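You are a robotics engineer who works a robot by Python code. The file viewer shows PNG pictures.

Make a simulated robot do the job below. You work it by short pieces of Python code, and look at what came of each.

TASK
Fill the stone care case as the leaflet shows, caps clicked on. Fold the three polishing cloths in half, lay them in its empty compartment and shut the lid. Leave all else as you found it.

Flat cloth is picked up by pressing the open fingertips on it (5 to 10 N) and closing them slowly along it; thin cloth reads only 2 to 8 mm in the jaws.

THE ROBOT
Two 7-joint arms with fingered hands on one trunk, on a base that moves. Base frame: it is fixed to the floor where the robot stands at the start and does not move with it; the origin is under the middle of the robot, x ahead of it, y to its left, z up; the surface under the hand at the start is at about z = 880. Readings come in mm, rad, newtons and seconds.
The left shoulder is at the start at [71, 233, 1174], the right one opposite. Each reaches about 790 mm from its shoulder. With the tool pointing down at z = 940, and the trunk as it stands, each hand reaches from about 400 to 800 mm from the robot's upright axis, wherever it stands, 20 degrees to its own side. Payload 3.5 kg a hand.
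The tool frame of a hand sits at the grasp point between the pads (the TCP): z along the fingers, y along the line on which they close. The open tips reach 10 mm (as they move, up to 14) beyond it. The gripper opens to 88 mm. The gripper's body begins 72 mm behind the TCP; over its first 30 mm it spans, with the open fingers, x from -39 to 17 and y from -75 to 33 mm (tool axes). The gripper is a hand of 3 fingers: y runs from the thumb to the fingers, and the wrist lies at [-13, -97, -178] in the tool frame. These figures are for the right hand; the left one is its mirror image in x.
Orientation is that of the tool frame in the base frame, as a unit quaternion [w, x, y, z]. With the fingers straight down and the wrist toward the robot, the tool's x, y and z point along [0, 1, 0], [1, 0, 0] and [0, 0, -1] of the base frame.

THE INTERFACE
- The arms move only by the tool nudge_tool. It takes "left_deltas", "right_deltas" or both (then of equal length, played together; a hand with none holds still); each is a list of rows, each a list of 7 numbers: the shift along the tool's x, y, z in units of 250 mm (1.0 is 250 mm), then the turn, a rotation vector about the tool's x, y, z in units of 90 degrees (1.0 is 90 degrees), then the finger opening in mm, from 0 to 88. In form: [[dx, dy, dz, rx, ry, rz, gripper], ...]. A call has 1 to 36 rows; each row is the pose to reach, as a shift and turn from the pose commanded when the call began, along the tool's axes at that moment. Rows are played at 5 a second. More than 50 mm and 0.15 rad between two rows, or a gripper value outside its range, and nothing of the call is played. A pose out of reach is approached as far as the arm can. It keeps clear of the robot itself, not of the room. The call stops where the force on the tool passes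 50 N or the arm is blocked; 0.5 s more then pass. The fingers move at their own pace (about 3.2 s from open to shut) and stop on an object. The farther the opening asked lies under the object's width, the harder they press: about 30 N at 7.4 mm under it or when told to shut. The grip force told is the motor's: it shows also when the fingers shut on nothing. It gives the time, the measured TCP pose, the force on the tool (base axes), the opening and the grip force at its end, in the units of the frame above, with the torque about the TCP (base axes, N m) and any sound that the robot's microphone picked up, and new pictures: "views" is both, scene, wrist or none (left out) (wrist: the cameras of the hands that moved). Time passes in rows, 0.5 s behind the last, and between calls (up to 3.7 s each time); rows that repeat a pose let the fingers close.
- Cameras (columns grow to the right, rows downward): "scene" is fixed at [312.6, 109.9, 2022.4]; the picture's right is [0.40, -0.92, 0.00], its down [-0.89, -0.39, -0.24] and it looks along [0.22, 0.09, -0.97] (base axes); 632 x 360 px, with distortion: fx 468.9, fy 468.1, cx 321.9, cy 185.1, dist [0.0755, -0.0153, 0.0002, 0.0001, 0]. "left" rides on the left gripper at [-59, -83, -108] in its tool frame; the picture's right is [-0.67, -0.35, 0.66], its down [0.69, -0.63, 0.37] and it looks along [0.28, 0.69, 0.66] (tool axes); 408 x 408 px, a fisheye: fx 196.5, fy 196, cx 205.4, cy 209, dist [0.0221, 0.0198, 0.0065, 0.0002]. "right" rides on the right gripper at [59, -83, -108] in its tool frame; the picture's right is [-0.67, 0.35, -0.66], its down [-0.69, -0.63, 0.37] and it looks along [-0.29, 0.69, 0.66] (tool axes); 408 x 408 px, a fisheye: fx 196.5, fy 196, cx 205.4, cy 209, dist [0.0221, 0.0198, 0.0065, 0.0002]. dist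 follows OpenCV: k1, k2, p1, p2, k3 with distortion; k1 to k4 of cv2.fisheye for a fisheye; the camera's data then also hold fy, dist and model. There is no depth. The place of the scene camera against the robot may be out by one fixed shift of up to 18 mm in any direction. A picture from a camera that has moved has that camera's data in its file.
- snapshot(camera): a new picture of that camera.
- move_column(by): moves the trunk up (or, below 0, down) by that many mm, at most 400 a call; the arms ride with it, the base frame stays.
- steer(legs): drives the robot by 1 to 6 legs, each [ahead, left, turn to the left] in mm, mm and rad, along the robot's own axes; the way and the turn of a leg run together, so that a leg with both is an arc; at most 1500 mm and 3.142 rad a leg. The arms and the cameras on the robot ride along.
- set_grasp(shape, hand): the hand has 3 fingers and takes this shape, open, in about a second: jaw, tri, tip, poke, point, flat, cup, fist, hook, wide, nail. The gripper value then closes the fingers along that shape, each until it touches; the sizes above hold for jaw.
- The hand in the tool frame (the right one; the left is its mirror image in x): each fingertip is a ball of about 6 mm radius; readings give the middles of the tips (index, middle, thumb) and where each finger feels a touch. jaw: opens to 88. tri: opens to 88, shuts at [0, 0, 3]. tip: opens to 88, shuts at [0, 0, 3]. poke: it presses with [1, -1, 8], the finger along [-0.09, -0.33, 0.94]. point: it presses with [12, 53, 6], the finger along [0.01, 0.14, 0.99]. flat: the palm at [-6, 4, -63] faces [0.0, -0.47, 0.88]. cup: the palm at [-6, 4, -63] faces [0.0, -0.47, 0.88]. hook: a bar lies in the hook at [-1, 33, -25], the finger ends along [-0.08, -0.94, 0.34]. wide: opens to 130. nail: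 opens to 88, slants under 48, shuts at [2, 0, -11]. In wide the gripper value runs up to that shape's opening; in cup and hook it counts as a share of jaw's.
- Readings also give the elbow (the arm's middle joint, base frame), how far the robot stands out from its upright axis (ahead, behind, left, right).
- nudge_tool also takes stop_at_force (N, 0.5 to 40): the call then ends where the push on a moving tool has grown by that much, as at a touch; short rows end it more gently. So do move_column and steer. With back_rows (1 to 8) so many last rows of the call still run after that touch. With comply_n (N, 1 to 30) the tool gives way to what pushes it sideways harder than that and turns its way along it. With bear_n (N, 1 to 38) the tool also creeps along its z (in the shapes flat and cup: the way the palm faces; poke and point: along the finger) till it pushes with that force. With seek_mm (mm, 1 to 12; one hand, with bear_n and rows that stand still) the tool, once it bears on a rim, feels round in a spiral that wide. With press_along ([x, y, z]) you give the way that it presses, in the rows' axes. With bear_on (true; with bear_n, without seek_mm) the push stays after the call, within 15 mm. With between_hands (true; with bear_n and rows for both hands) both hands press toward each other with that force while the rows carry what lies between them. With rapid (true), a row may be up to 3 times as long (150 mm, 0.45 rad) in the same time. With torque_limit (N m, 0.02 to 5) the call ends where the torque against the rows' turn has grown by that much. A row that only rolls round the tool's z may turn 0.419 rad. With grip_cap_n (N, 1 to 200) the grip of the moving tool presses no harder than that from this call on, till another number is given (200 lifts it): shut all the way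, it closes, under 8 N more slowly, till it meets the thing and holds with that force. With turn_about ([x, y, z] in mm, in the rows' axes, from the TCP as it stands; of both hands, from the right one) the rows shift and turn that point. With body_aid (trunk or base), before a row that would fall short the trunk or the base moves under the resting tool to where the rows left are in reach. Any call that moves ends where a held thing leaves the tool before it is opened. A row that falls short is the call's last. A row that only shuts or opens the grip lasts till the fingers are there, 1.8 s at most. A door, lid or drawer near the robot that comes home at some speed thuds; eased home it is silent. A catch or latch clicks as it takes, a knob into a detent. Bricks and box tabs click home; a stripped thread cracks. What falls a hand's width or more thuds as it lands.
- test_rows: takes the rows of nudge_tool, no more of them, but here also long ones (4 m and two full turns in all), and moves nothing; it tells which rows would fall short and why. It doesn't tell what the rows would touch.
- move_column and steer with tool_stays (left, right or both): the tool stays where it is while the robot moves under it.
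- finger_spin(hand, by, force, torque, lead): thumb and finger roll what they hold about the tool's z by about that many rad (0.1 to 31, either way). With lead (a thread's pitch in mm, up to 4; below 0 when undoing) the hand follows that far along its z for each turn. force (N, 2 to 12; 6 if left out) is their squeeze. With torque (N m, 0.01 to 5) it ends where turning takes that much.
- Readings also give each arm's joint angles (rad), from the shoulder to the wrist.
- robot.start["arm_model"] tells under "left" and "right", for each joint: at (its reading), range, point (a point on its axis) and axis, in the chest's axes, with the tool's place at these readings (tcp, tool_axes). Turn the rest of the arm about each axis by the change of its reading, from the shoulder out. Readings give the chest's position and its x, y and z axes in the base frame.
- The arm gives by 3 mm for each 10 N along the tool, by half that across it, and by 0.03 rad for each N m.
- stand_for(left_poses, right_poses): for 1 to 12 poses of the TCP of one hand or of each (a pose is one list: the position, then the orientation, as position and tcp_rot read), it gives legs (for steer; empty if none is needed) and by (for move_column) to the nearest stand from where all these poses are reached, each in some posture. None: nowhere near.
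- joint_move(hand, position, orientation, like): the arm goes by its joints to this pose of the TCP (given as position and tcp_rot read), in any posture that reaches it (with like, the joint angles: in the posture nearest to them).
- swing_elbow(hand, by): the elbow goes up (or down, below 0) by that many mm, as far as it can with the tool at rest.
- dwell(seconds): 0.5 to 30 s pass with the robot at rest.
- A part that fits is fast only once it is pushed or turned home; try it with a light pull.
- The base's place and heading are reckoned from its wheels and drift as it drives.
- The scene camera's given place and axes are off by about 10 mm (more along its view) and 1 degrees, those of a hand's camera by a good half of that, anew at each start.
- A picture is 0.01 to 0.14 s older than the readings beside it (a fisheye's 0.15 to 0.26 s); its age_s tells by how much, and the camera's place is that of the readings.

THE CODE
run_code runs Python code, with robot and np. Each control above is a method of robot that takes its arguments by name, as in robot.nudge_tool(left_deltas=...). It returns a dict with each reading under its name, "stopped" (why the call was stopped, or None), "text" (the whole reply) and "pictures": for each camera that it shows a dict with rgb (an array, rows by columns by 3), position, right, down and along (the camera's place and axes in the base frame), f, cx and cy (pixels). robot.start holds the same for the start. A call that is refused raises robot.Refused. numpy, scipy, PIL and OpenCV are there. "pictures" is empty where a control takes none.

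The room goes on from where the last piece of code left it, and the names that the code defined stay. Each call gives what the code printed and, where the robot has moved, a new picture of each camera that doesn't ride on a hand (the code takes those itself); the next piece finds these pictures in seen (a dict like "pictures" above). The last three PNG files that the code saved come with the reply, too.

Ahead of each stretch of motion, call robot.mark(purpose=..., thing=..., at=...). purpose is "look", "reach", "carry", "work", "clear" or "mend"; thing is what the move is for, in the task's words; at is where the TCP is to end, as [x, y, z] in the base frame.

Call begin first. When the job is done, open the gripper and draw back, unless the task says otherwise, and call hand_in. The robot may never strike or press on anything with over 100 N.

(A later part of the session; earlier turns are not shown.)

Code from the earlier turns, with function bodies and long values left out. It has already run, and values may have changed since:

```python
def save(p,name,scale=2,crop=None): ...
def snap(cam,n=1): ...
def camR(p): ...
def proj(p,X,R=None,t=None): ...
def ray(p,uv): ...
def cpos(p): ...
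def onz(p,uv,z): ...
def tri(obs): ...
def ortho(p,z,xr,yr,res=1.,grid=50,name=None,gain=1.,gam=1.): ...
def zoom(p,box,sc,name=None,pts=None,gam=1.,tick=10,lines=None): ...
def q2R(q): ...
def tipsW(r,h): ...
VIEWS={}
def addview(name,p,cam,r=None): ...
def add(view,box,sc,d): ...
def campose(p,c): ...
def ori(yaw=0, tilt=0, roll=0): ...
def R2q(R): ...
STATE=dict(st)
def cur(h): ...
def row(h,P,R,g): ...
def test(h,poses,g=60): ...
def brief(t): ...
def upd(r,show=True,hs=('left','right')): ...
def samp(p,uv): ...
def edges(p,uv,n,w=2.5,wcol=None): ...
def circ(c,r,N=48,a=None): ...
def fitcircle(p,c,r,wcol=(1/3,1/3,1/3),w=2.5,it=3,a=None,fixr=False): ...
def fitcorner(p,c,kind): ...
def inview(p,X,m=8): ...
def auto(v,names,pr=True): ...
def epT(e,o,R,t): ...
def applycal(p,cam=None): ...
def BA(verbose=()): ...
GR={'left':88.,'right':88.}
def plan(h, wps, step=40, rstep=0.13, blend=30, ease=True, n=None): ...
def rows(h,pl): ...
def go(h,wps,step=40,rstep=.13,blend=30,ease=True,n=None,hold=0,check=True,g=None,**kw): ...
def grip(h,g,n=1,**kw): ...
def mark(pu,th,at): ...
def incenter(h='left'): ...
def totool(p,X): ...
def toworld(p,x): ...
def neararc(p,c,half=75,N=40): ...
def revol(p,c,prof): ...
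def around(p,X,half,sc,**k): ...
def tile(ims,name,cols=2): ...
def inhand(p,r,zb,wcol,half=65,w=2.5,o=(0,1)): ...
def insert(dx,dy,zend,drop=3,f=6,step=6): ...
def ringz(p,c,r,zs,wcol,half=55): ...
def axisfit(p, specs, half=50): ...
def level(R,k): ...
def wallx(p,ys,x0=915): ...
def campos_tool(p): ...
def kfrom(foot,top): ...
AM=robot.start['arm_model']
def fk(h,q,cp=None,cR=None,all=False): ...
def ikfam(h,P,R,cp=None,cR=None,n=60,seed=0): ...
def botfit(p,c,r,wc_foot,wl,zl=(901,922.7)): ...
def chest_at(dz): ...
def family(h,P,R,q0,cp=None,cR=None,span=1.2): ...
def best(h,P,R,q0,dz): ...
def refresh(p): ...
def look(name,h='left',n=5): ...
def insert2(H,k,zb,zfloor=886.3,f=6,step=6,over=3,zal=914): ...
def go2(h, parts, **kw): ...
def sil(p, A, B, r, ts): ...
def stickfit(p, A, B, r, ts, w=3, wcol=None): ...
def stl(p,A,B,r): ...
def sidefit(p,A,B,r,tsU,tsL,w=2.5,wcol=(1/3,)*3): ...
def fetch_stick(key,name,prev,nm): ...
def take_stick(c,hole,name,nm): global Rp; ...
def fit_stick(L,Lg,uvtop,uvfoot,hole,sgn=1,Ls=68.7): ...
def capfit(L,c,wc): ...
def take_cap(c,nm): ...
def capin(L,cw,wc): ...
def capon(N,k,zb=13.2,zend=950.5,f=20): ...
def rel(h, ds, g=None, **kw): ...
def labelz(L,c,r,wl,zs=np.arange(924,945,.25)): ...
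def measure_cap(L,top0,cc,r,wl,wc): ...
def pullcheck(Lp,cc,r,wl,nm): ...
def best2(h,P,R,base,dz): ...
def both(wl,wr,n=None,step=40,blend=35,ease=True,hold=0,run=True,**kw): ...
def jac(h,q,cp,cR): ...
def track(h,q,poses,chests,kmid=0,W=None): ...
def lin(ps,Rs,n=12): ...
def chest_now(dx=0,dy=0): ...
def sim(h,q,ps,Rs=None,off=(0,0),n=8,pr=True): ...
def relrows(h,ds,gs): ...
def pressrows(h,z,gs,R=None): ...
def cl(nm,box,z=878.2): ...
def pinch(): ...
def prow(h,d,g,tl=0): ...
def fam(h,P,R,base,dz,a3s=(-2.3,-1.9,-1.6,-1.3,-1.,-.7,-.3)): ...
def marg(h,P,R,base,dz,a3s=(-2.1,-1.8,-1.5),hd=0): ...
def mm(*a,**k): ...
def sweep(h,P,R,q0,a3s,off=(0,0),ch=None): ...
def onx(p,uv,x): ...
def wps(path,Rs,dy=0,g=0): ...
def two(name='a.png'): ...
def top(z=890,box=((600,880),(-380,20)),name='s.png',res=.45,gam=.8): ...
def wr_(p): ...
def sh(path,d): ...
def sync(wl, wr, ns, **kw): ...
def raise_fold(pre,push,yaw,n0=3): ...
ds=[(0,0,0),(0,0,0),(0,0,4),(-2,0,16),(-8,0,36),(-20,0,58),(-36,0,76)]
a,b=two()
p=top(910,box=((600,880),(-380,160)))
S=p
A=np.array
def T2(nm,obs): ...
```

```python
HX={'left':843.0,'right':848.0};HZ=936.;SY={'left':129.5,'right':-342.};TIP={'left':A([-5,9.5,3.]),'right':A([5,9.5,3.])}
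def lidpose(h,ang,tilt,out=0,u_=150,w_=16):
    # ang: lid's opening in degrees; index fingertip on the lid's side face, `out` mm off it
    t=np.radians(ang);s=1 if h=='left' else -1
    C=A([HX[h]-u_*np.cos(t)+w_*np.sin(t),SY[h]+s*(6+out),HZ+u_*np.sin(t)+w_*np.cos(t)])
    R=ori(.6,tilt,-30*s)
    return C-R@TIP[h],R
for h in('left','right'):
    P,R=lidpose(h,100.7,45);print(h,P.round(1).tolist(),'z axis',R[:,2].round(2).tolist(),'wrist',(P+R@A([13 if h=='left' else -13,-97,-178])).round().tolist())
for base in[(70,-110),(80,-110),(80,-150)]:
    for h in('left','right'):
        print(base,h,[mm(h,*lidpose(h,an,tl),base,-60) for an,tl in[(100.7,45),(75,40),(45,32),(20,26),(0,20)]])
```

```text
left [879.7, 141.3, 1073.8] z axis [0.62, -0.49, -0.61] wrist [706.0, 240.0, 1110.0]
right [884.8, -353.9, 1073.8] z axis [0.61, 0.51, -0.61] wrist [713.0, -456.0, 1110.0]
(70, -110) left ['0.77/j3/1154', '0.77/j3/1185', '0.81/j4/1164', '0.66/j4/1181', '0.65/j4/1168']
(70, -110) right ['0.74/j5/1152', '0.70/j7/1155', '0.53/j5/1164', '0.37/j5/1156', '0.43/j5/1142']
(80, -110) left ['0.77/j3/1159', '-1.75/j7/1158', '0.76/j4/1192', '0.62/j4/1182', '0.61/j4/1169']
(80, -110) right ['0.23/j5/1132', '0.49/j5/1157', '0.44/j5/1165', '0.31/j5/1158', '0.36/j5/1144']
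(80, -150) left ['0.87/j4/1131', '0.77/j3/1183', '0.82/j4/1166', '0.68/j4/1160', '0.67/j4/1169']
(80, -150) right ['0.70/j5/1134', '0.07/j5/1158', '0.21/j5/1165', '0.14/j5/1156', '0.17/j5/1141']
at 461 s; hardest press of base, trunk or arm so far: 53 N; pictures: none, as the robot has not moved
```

```python
import inspect
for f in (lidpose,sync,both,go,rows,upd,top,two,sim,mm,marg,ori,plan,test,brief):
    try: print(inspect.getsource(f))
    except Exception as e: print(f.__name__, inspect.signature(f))
print(HX,HZ,SY,TIP)
print(cur('left'),cur('right'))
p=robot.snapshot('scene')
print(type(p), p.keys() if isinstance(p,dict) else None)
```

```text
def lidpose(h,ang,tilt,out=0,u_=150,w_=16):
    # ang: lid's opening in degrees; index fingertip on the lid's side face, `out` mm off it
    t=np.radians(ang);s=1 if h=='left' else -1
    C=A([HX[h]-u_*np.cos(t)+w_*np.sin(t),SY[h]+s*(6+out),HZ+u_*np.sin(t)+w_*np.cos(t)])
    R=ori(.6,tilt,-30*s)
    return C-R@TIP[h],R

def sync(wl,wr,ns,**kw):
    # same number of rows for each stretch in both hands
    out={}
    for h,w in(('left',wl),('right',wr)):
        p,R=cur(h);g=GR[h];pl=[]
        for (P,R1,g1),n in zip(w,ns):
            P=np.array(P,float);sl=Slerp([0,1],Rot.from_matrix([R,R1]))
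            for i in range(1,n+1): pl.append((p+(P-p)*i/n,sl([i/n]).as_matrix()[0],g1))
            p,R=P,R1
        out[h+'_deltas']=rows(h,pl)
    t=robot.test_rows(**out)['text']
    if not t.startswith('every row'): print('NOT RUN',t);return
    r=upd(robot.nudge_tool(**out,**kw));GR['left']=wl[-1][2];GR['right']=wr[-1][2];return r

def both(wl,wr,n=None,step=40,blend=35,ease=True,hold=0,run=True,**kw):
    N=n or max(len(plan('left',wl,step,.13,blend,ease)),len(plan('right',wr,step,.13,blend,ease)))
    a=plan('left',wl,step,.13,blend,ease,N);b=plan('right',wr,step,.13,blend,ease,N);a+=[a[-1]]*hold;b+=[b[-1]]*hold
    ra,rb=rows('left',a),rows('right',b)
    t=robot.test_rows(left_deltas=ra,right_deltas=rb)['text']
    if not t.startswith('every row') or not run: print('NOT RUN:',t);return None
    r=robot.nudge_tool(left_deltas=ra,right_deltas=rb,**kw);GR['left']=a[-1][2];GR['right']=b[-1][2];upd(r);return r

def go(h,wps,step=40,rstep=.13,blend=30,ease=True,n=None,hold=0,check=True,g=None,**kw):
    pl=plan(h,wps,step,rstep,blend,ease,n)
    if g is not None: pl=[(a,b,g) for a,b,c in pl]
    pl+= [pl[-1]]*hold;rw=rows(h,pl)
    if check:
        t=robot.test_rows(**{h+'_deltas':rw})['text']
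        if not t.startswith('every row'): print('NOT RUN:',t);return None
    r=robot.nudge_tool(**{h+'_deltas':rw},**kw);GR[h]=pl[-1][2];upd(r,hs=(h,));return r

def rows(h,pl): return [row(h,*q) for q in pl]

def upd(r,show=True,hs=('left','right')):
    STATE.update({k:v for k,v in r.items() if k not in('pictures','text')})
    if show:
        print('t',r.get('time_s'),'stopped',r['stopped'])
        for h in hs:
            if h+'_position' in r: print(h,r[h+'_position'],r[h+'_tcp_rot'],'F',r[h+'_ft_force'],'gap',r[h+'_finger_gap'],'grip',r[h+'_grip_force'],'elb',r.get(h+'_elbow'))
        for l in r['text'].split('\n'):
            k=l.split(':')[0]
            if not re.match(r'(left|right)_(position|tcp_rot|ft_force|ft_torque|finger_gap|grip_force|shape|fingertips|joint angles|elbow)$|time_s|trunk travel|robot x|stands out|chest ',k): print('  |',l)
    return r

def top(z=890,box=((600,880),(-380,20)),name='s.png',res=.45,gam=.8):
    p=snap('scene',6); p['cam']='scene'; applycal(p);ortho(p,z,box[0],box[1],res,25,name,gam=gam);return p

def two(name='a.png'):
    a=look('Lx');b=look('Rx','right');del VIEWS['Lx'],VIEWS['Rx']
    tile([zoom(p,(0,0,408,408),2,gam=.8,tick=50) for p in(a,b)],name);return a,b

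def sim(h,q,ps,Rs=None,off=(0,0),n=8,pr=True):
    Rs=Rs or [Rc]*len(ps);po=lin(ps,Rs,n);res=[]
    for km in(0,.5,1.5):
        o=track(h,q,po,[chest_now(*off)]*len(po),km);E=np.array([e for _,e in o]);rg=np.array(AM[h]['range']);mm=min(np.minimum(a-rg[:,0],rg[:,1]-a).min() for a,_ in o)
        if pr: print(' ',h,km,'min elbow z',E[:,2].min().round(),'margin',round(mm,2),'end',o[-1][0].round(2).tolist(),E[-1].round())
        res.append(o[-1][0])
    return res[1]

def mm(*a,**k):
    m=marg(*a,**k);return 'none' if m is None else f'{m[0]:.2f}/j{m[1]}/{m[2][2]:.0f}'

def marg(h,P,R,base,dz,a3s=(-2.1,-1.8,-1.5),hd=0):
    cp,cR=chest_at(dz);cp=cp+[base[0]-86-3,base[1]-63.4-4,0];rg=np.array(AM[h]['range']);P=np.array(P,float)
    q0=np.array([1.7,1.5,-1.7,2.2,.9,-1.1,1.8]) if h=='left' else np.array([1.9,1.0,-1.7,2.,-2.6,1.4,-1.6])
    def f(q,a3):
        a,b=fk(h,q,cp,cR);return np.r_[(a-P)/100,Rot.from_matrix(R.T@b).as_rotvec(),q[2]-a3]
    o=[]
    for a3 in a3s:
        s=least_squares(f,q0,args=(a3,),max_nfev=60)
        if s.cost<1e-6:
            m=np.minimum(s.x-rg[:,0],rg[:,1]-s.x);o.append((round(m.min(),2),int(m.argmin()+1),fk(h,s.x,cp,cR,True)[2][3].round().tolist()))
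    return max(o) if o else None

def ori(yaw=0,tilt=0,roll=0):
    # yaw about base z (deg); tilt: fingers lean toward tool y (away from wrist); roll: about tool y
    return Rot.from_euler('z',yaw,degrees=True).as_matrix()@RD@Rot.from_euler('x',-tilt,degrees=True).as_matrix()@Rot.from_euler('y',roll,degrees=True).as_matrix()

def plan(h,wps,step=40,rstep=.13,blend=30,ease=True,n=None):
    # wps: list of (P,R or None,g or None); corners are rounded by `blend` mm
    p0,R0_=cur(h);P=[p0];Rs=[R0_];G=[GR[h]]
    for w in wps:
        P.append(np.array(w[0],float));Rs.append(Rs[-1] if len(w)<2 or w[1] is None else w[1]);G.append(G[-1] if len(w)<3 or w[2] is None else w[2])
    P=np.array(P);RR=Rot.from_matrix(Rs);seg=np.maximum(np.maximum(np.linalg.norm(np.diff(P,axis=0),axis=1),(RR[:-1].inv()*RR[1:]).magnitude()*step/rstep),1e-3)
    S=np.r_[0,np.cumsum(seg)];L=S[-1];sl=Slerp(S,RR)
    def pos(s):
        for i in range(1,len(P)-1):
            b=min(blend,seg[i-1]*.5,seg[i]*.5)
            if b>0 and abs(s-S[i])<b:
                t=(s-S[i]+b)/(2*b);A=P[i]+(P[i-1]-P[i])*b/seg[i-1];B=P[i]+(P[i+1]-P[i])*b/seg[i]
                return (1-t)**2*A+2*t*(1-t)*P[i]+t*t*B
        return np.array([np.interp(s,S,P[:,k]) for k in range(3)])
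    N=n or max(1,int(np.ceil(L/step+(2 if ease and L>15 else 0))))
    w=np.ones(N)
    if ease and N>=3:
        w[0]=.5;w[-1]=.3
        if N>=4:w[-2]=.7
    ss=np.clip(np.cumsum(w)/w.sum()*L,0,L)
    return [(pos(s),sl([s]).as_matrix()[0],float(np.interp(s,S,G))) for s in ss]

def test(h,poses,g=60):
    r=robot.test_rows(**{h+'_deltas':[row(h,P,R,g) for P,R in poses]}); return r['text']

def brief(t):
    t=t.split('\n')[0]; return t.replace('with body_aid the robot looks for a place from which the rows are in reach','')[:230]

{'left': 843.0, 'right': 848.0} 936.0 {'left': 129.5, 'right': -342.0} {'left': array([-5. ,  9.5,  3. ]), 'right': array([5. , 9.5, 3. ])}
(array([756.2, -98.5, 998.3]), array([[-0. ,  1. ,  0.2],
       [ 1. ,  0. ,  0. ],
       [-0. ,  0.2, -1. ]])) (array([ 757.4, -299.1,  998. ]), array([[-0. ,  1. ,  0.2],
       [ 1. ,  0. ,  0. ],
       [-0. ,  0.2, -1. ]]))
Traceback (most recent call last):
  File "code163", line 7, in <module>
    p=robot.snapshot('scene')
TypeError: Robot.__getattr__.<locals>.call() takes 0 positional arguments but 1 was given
at 461 s; hardest press of base, trunk or arm so far: 53 N; pictures: none, as the robot has not moved
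```

```python
a,b=two()
p=top(935,((600,960),(-420,220)),'s.png',res=.7)
from PIL import Image
Image.fromarray(p['rgb']).resize((1264,720),Image.LANCZOS).save('f.png')
```

```text
at 461 s; hardest press of base, trunk or arm so far: 53 N; pictures: a.png, s.png, f.png
```

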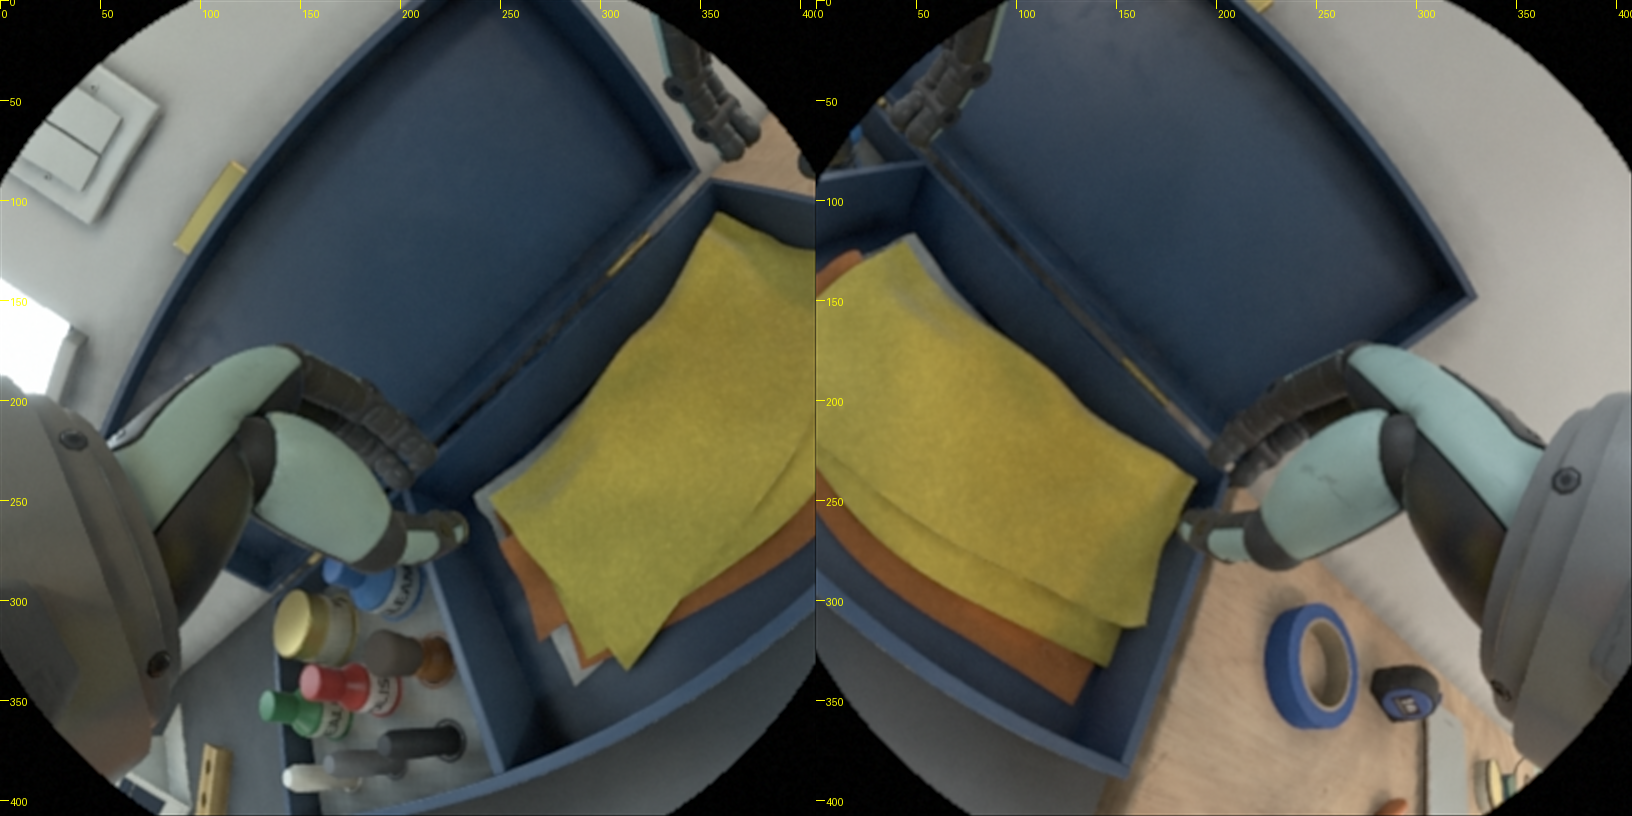

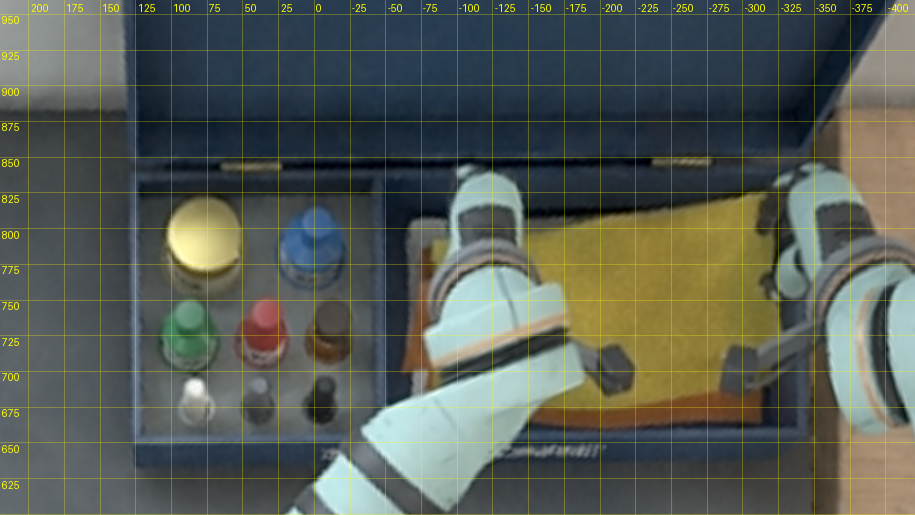

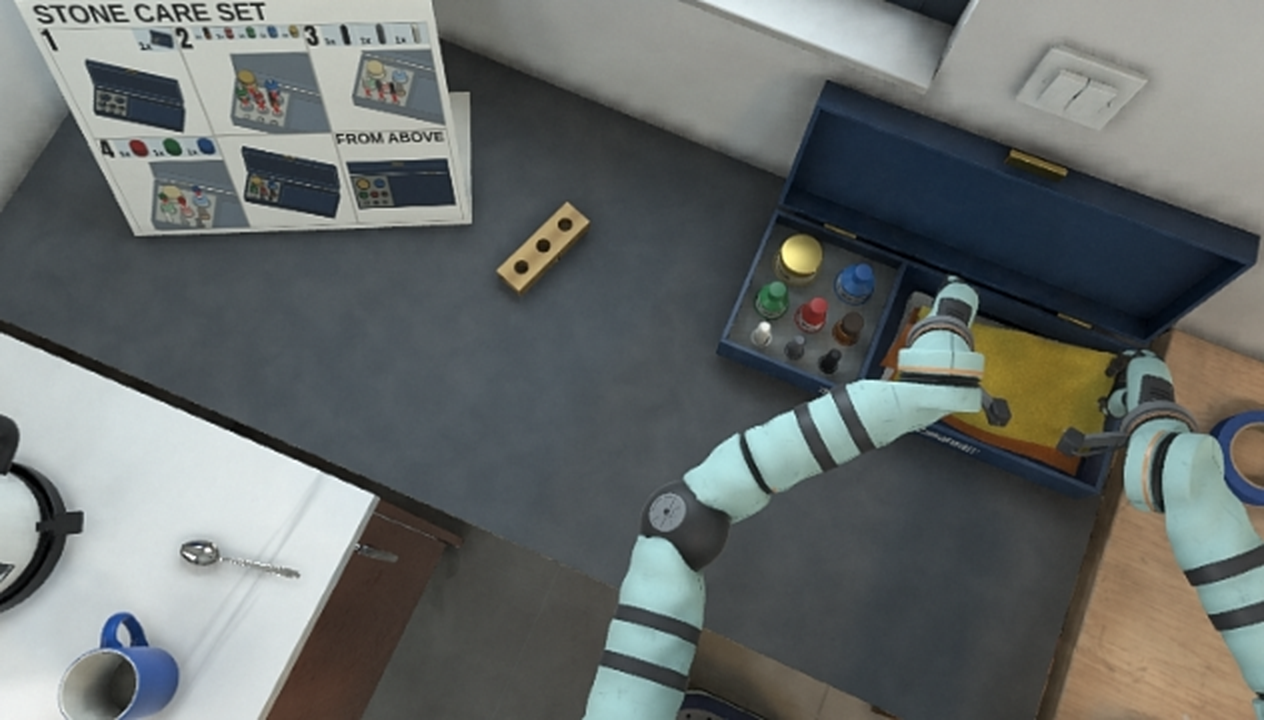

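```python
np.set_printoptions(precision=2,suppress=True)
SCH=[(100.7,45),(75,40),(45,32),(20,26),(0,20)]
def tl(a): return float(np.interp(a,[s[0] for s in SCH[::-1]],[s[1] for s in SCH[::-1]]))
for h in('left','right'):
    q=np.array(STATE[h+' joint angles']);print(h,q)
    P0,R0_=cur(h)
    # drive with the tool staying
    po=[(P0,R0_)]*10;ch=[chest_now(55*t,86*t) for t in np.linspace(.1,1,10)]
    o=track(h,q,po,ch,.5);q1=o[-1][0];print(' after drive',q1,o[-1][1].round())
    s=1 if h=='left' else -1
    P1,R1=lidpose(h,100.7,45,12)
    W=P1+A([-65,s*12,-5])
    q2=sim(h,q1,[P0,W,P1],[R0_,R1,R1],(55,86))
    an=[100.7,90,75,60,45,30,20,10,0]
    ps=[lidpose(h,a_,tl(a_)) for a_ in an]
    q3=sim(h,q2,[p_[0] for p_ in ps],[p_[1] for p_ in ps],(55,86),n=4)
print([k for k in STATE if 'stand' in k or 'robot' in k],[STATE[k] for k in STATE if 'stand' in k or 'robot' in k])
```

```text
Traceback (most recent call last):
  File "code165", line 5, in <module>
    q=np.array(STATE[h+' joint angles']);print(h,q)
               ~~~~~^^^^^^^^^^^^^^^^^^^
KeyError: 'left joint angles'
at 461 s; hardest press of base, trunk or arm so far: 53 N; pictures: none, as the robot has not moved
```

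```python
print(list(STATE.keys()))
for h in('left','right'):
    q=np.array(STATE[h+'_joint angles']);print(h,q)
    P0,R0_=cur(h)
    po=[(P0,R0_)]*10;ch=[chest_now(55*t,86*t) for t in np.linspace(.1,1,10)]
    o=track(h,q,po,ch,.5);q1=o[-1][0];print(' after drive',q1,o[-1][1].round())
    s=1 if h=='left' else -1
    P1,R1=lidpose(h,100.7,45,12)
    W=P1+A([-65,s*12,-5])
    q2=sim(h,q1,[P0,W,P1],[R0_,R1,R1],(55,86))
    an=[100.7,90,75,60,45,30,20,10,0]
    ps=[lidpose(h,a_,tl(a_)) for a_ in an]
    q3=sim(h,q2,[p_[0] for p_ in ps],[p_[1] for p_ in ps],(55,86),n=4)
print([(k,STATE[k]) for k in STATE if 'stand' in k or 'robot' in k])
```

```text
['stopped', 'text', 'time_s', 'left_position', 'left_tcp_rot', 'left_ft_force', 'left_ft_torque', 'left_finger_gap', 'left_grip_force', 'left_shape', 'left_fingertips', 'left_joint angles', 'left_elbow', 'right_position', 'right_tcp_rot', 'right_ft_force', 'right_ft_torque', 'right_finger_gap', 'right_grip_force', 'right_shape', 'right_fingertips', 'right_joint angles', 'right_elbow', 'trunk travel left (down, up)', 'robot x, y, heading', 'stands out', 'chest position', 'chest axes', 'pictures', 'arm_model', "left joints allow a turn about the tool's z of", 'left_mean force', 'left_touch', 'right_mean force', 'stopped in row 7 (left hand)', 'stopped in row 6 (left hand)', 'left hand out of reach, approached as far as the arm can', 'stopped in row 8 (left hand)', 'heard', "right joints allow a turn about the tool's z of", 'the left forearm leant on something, up to 56 N', 'hardest press of base, trunk or arm so far', 'stops so far', 'stopped in row 16 (left hand)', 'the left forearm leant on something, up to 28 N', 'stopped in row 3 (right hand)', 'stopped in row 4 (left hand)', 'stopped in row 9 (right hand)', 'stopped in row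 5 (left hand)', 'stopped in row 1 (left hand)', 'stopped in row 2 (left hand)']
left [ 1.55  0.54 -0.73  1.1   1.1  -1.56  1.2 ]
 after drive [ 1.54  0.39 -0.73  1.26  1.06 -1.81  1.48] [ 468.  127. 1053.]
  left 0 min elbow z 1013.0 margin 0.87 end [1.31, 0.82, -0.43, 0.91, 1.72, -0.52, -0.1] [ 428.  268. 1040.]
  left 0.5 min elbow z 1011.0 margin 0.87 end [1.29, 0.79, -0.37, 0.91, 1.67, -0.55, -0.09] [ 429.  264. 1035.]
  left 1.5 min elbow z 1006.0 margin 0.87 end [1.28, 0.76, -0.29, 0.91, 1.62, -0.59, -0.09] [ 430.  259. 1029.]
  left 0 min elbow z 1012.0 margin 0.65 end [0.75, 1.22, -0.42, 1.85, 1.26, -0.76, 1.05] [ 297.  385. 1012.]
  left 0.5 min elbow z 996.0 margin 0.65 end [0.72, 1.17, -0.35, 1.85, 1.27, -0.83, 1.02] [297. 380. 996.]
  left 1.5 min elbow z 991.0 margin 0.66 end [0.71, 1.15, -0.32, 1.85, 1.28, -0.85, 1.01] [298. 378. 991.]
right [ 1.92  0.7  -1.55  1.09 -2.23  1.11 -2.45]
 after drive [ 1.89  1.05 -1.58  1.51 -2.29  1.1  -2.36] [ 416. -500. 1186.]
  right 0 min elbow z 1125.0 margin 0.54 end [1.81, 0.98, -1.81, 0.85, -2.14, -0.33, -1.63] [ 430. -489. 1153.]
  right 0.5 min elbow z 1125.0 margin 0.54 end [1.81, 0.98, -1.82, 0.85, -2.12, -0.33, -1.63] [ 430. -489. 1154.]
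  right 1.5 min elbow z 1120.0 margin 0.54 end [1.81, 0.98, -1.81, 0.85, -2.13, -0.33, -1.63] [ 430. -489. 1153.]
  right 0 min elbow z 1129.0 margin 0.47 end [1.39, 1.47, -1.34, 1.85, -2.37, 0.32, -1.82] [ 317. -608. 1129.]
  right 0.5 min elbow z 1109.0 margin 0.53 end [1.24, 1.45, -1.14, 1.85, -2.29, 0.39, -1.99] [ 314. -612. 1109.]
  right 1.5 min elbow z 1084.0 margin 0.59 end [1.08, 1.4, -0.92, 1.84, -2.24, 0.48, -2.16] [ 310. -613. 1084.]
[('robot x, y, heading', [14.7, -195.9, -0.001]), ('stands out', [790.0, 260.0, 360.0, 360.0])]
at 461 s; hardest press of base, trunk or arm so far: 53 N; pictures: none, as the robot has not moved
```

```python
mark('reach','lid of the stone care case',lidpose('right',100.7,45,0)[0])
r=upd(robot.steer(legs=[[55,86,0]],tool_stays='both'))
print(STATE['robot x, y, heading'],STATE['left_joint angles'],STATE['right_joint angles'])
a,b=two()
```

```text
t 463.8 stopped None
left [756.4, -101.1, 998.3] [0.063, 0.702, 0.707, 0.062] F [-1.4, 0.6, 0.1] gap 22.3 grip 0.1 elb [468.0, 133.0, 1064.0]
right [757.7, -301.4, 998.3] [0.061, 0.701, 0.707, 0.061] F [-0.9, -2.0, 0.2] gap 23.3 grip 0.0 elb [412.0, -503.0, 1187.0]
  | hardest press of base, trunk or arm so far: 53 N
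  | stops so far: 1
[72.7, -113.7, -0.003] [1.569, 0.435, -0.792, 1.279, 1.119, -1.792, 1.517] [1.901, 1.061, -1.571, 1.524, -2.297, 1.112, -2.353]
at 464 s; hardest press of base, trunk or arm so far: 53 N; pictures: scene, a.png
```

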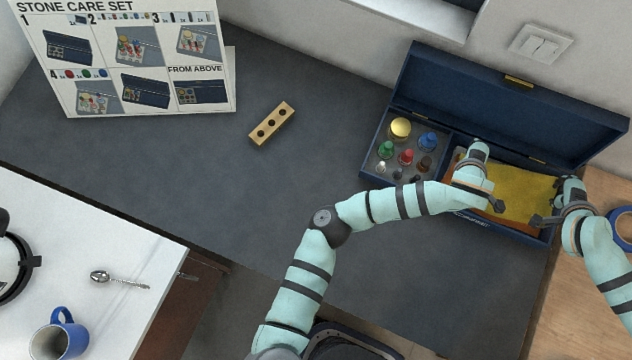

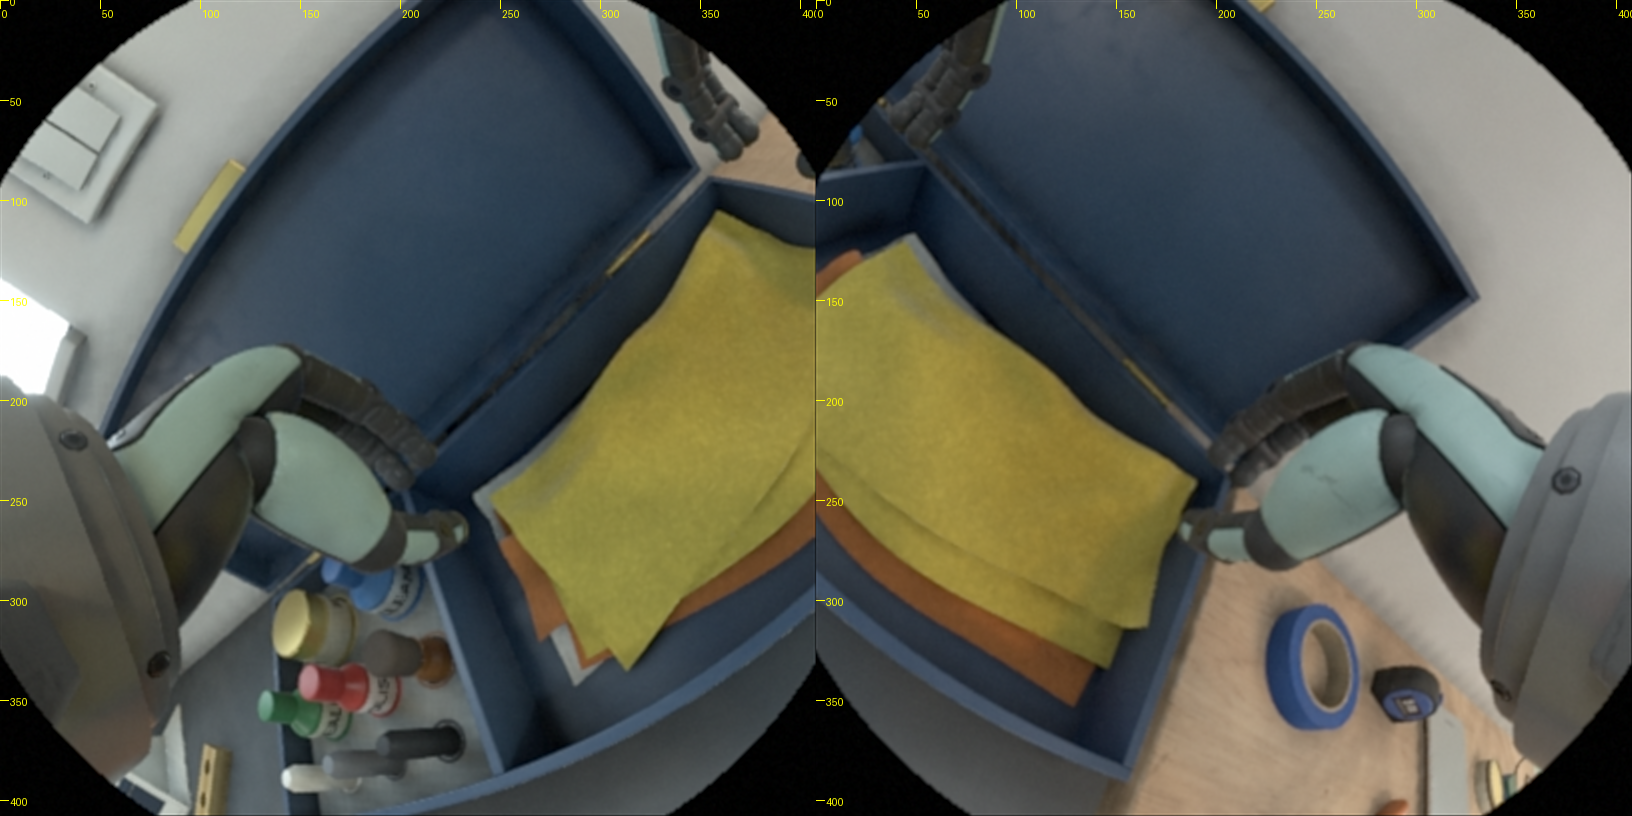

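```python
SY={'left':127.0,'right':-344.5}
PL,RL=lidpose('left',100.7,45,13);PR,RR_=lidpose('right',100.7,45,13)
print(PL,PR)
mark('reach','lid of the stone care case',PR)
r=both([(PL+A([-62,14,-5]),RL,6),(PL,RL,6)],[(PR+A([-62,-16,-5]),RR_,6),(PR,RR_,6)],step=38,blend=30)
a,b=two()
print(STATE['left_fingertips'],STATE['right_fingertips'])
p=top(935,((600,960),(-420,220)),'s.png',res=.7)
```

```text
[ 879.72  151.76 1073.77] [ 884.85 -369.4  1073.77]
t 467.3 stopped None
left [880.9, 153.2, 1073.1] [0.43, 0.698, 0.565, 0.093] F [-0.9, -0.2, 1.3] gap 4.2 grip 0.2 elb [424.0, 272.0, 1043.0]
right [885.6, -368.5, 1073.5] [0.09, 0.559, 0.704, 0.429] F [-0.2, -3.0, -2.1] gap 4.8 grip 0.0 elb [425.0, -491.0, 1161.0]
  | left joints allow a turn about the tool's z of: [0.0, 0.0]
  | right joints allow a turn about the tool's z of: [1.745, -0.349]
  | hardest press of base, trunk or arm so far: 53 N
  | stops so far: 1
[[-5.0, 9.2, 4.6], [9.3, 9.5, 3.1], [-0.1, -10.7, 2.1]] [[4.9, 9.1, 3.0], [-8.9, 9.4, 2.6], [-0.9, -9.1, 2.7]]
at 467 s; hardest press of base, trunk or arm so far: 53 N; pictures: scene, a.png, s.png
```

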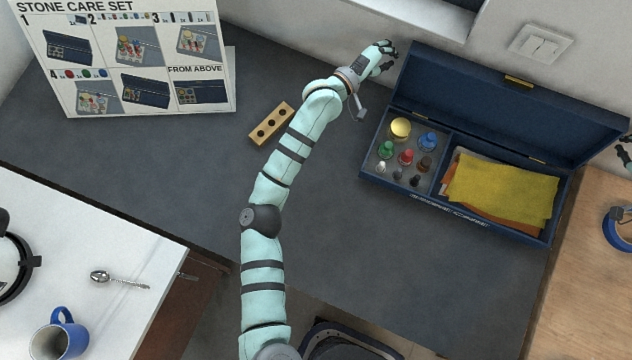

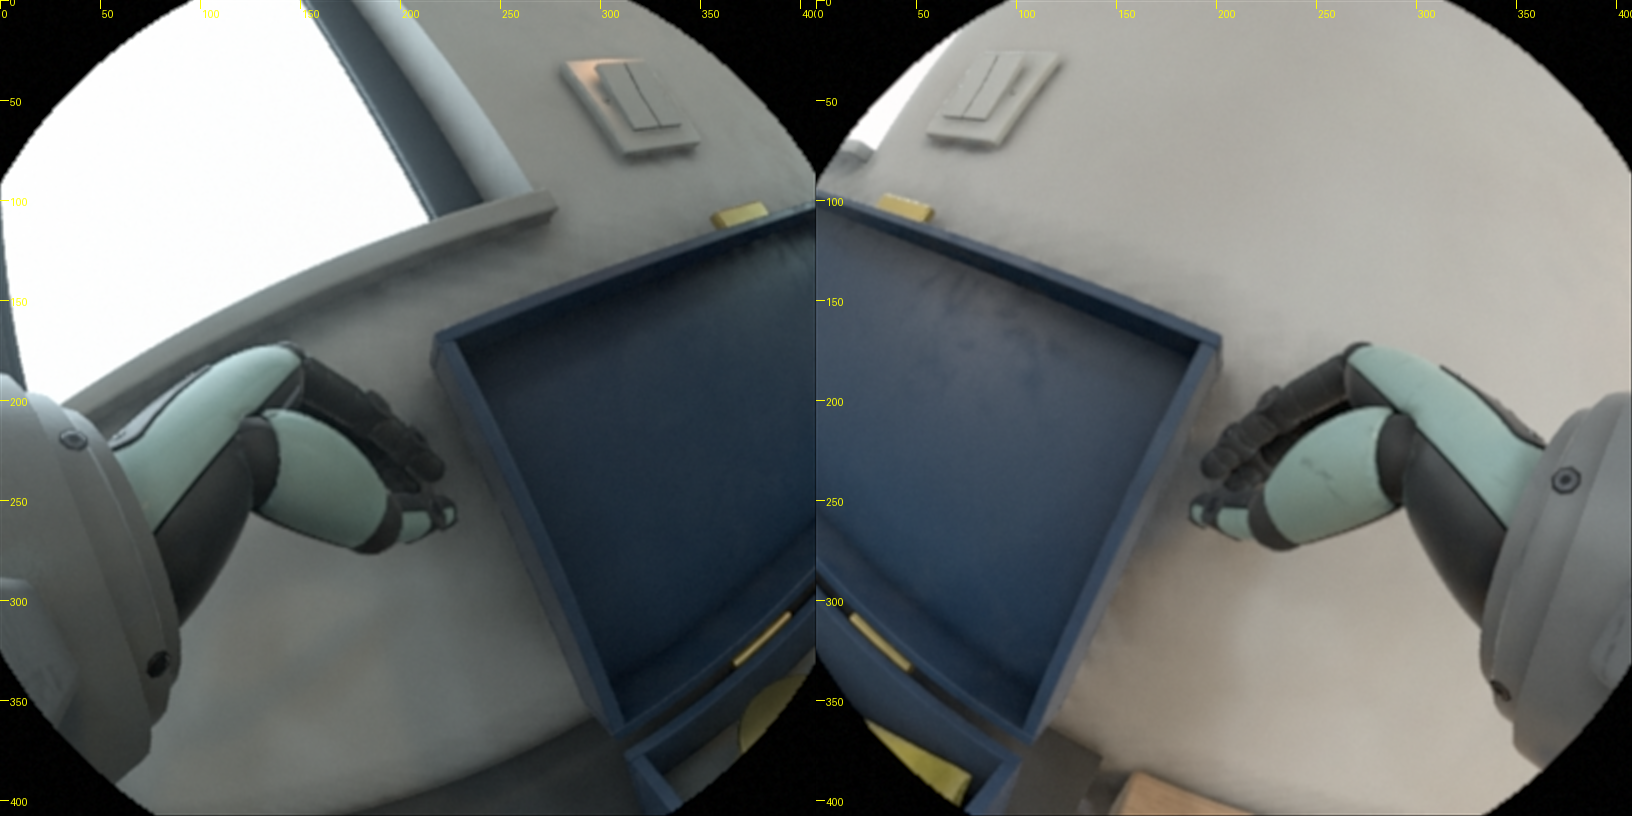

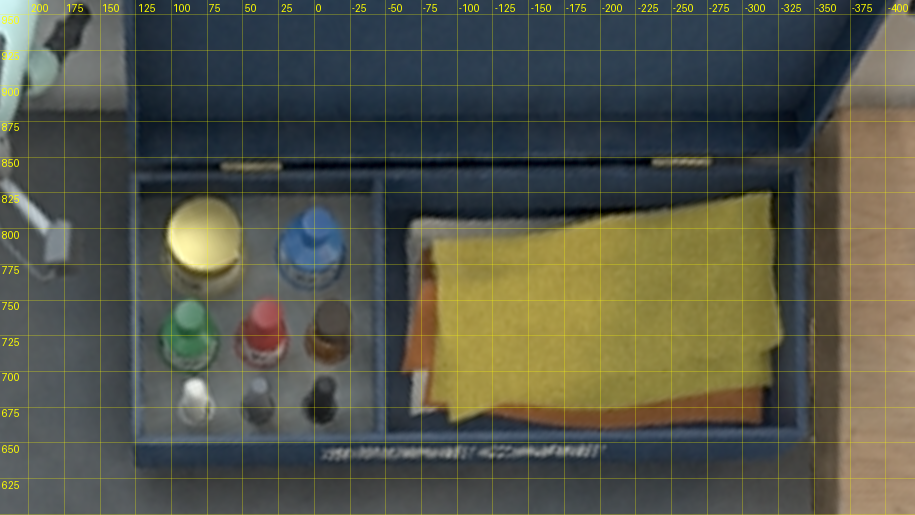

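```python
def lidpt(h,ang,u_,w_,dy=0):
    t=np.radians(ang);return A([HX[h]-u_*np.cos(t)+w_*np.sin(t),SY[h]+dy,HZ+u_*np.sin(t)+w_*np.cos(t)])
ims=[]
for h,p_ in(('left',a),('right',b)):
    L=[]
    cs=[(0,0),(190.5,0),(190.5,36),(0,36),(0,0)]
    for c0,c1 in zip(cs[:-1],cs[1:]):
        L.append(proj(p_,[lidpt(h,100.7,*(A(c0)*(1-t)+A(c1)*t)) for t in np.linspace(0,1,12)]))
    L.append(proj(p_,[lidpt(h,100.7,190.5,0,(-1 if h=='left' else 1)*d) for d in np.linspace(0,150,12)]))
    box=(170,130,370,400) if h=='left' else (40,130,240,400)
    ims.append(zoom(p_,box,4,gam=.7,lines=L,tick=20,pts=proj(p_,[lidpt(h,100.7,150,16)])))
tile(ims,'a.png')
print(STATE['left_joint angles'],STATE['right_joint angles'],AM['left']['range'])
```

```text
[1.306, 0.841, -0.463, 0.93, 1.73, -0.503, -0.079] [1.847, 0.984, -1.873, 0.874, -2.037, -0.339, -1.679] [[-1.15192, 2.96706], [-0.40143, 2.56563], [-2.56563, 2.56563], [0.03491, 2.51327], [-2.86234, 2.86234], [-2.86234, 2.86234], [-3.00197, 3.00197]]
at 467 s; hardest press of base, trunk or arm so far: 53 N; pictures: a.png
```

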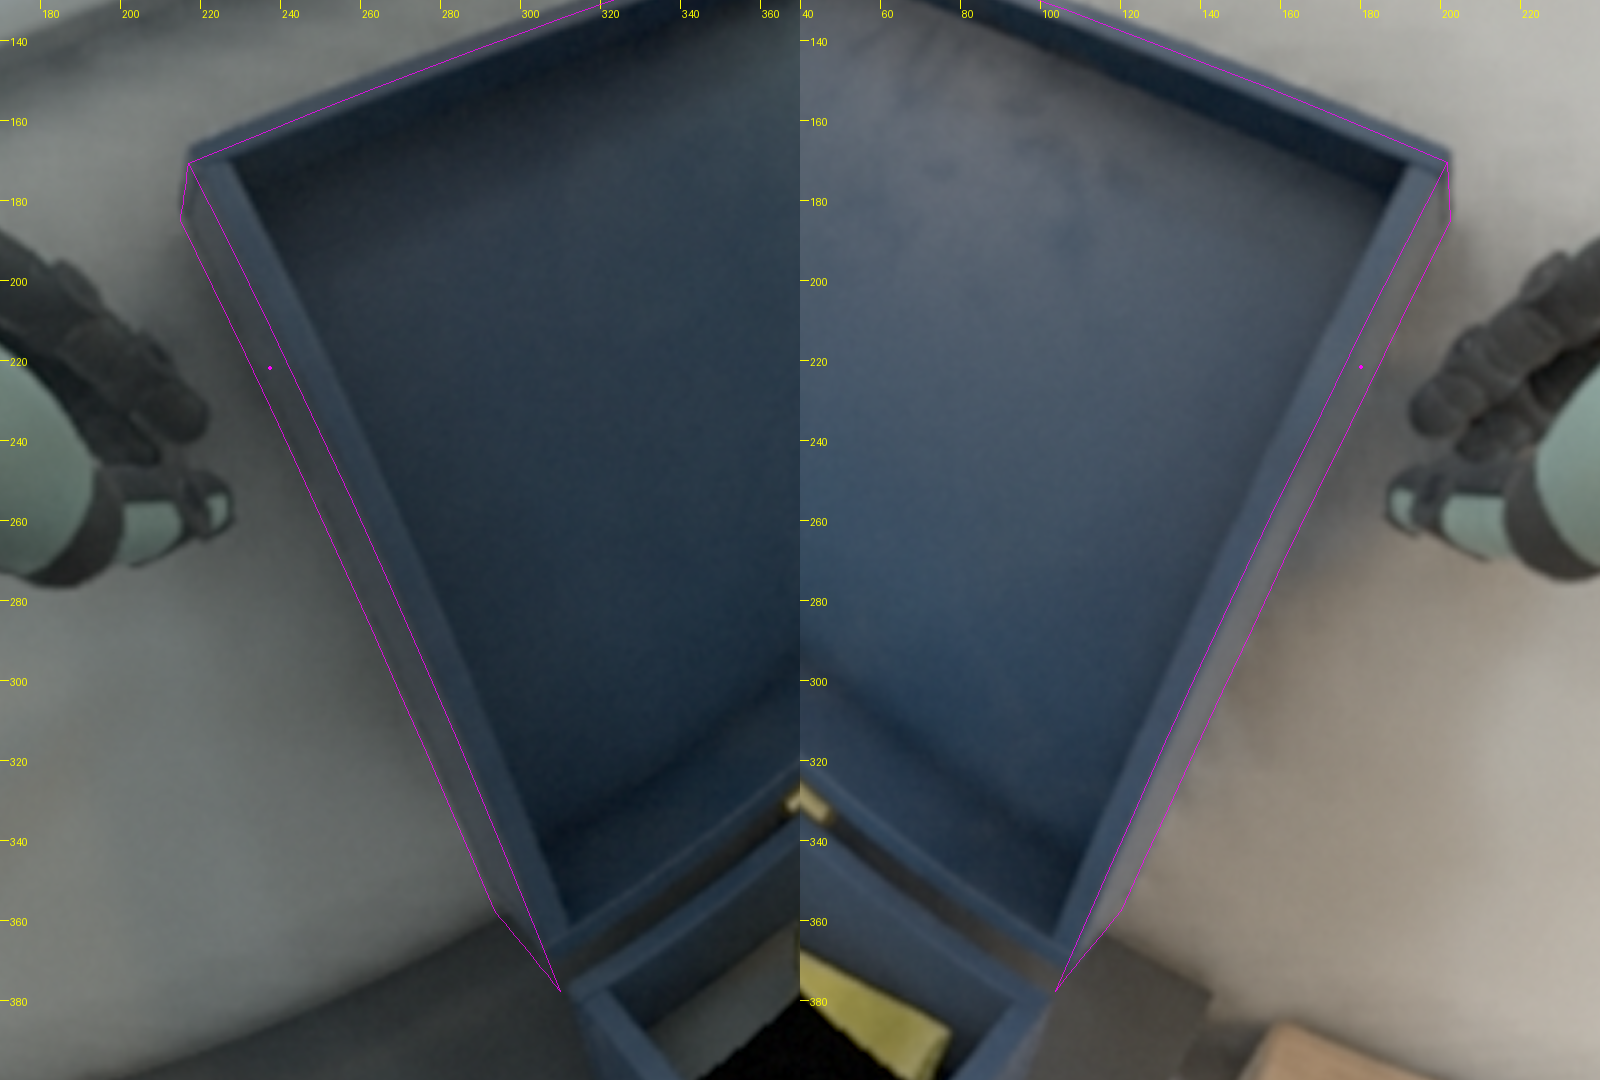

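```python
def midpt():
    pl_,_=cur('left');pr_,Rr_=cur('right');return (Rr_.T@((pl_-pr_)/2)).tolist()
mark('work','lid of the stone care case',lidpose('right',100.7,45,0)[0])
z=[[0,0,0,0,0,0,6]]*8
r=upd(robot.nudge_tool(left_deltas=z,right_deltas=z,between_hands=True,bear_n=7,turn_about=midpt()))
print(r['text'])
a,b=two()
```

```text
t 469.4 stopped None
left [880.8, 141.7, 1072.5] [0.43, 0.698, 0.565, 0.093] F [-0.9, 0.3, -0.1] gap 4.2 grip 0.0 elb [425.0, 271.0, 1042.0]
right [885.4, -357.7, 1073.7] [0.091, 0.558, 0.704, 0.43] F [-2.1, -3.7, 0.3] gap 4.6 grip 0.1 elb [426.0, -491.0, 1160.0]
  | left_mean force: [-1.18, -0.26, 0.21]
  | right_mean force: [-1.01, -2.38, -0.55]
  | right_touch: [[7.8, 10.6, 9.7], -, -]
  | left joints allow a turn about the tool's z of: [0.0, 0.0]
  | right joints allow a turn about the tool's z of: [0.175, -0.349]
  | hardest press of base, trunk or arm so far: 53 N
  | stops so far: 1
time_s: 469.4
left_position: [880.8, 141.7, 1072.5]
left_tcp_rot: [0.43, 0.698, 0.565, 0.093]
left_ft_force: [-0.9, 0.3, -0.1]
left_mean force: [-1.18, -0.26, 0.21]
left_ft_torque: [-0.05, 0.05, 0.01]
left_finger_gap: 4.2
left_grip_force: 0.0
left_shape: jaw
left_fingertips: [[-5.0, 9.2, 4.6], [9.3, 9.5, 3.1], [-0.1, -10.7, 2.1]]
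left_joint angles: [1.309, 0.84, -0.492, 0.955, 1.676, -0.475, -0.016]
left_elbow: [425.0, 271.0, 1042.0]
right_position: [885.4, -357.7, 1073.7]
right_tcp_rot: [0.091, 0.558, 0.704, 0.43]
right_ft_force: [-2.1, -3.7, 0.3]
right_mean force: [-1.01, -2.38, -0.55]
right_ft_torque: [0.13, -0.11, 0.11]
right_finger_gap: 4.6
right_grip_force: 0.1
right_shape: jaw
right_fingertips: [[4.9, 9.1, 3.0], [-8.9, 9.4, 2.6], [-0.9, -9.1, 2.7]]
right_touch: [[7.8, 10.6, 9.7], -, -]
right_joint angles: [1.838, 0.983, -1.833, 0.899, -2.025, -0.297, -1.738]
right_elbow: [426.0, -491.0, 1160.0]
left joints allow a turn about the tool's z of: [0.0, 0.0]
right joints allow a turn about the tool's z of: [0.175, -0.349]
trunk travel left (down, up): [-174.0, 280.0]
robot x, y, heading: [72.6, -113.9, -0.003]
stands out: [840.0, 240.0, 460.0, 450.0]
chest position: [109.6, -112.9, 1093.6]
chest axes: [[0.9775, -0.0056, -0.2111], [0.0057, 1.0, 0.0002], [0.2111, -0.0014, 0.9775]]
hardest press of base, trunk or arm so far: 53 N
stops so far: 1
at 469 s; hardest press of base, trunk or arm so far: 53 N; pictures: scene, a.png
```

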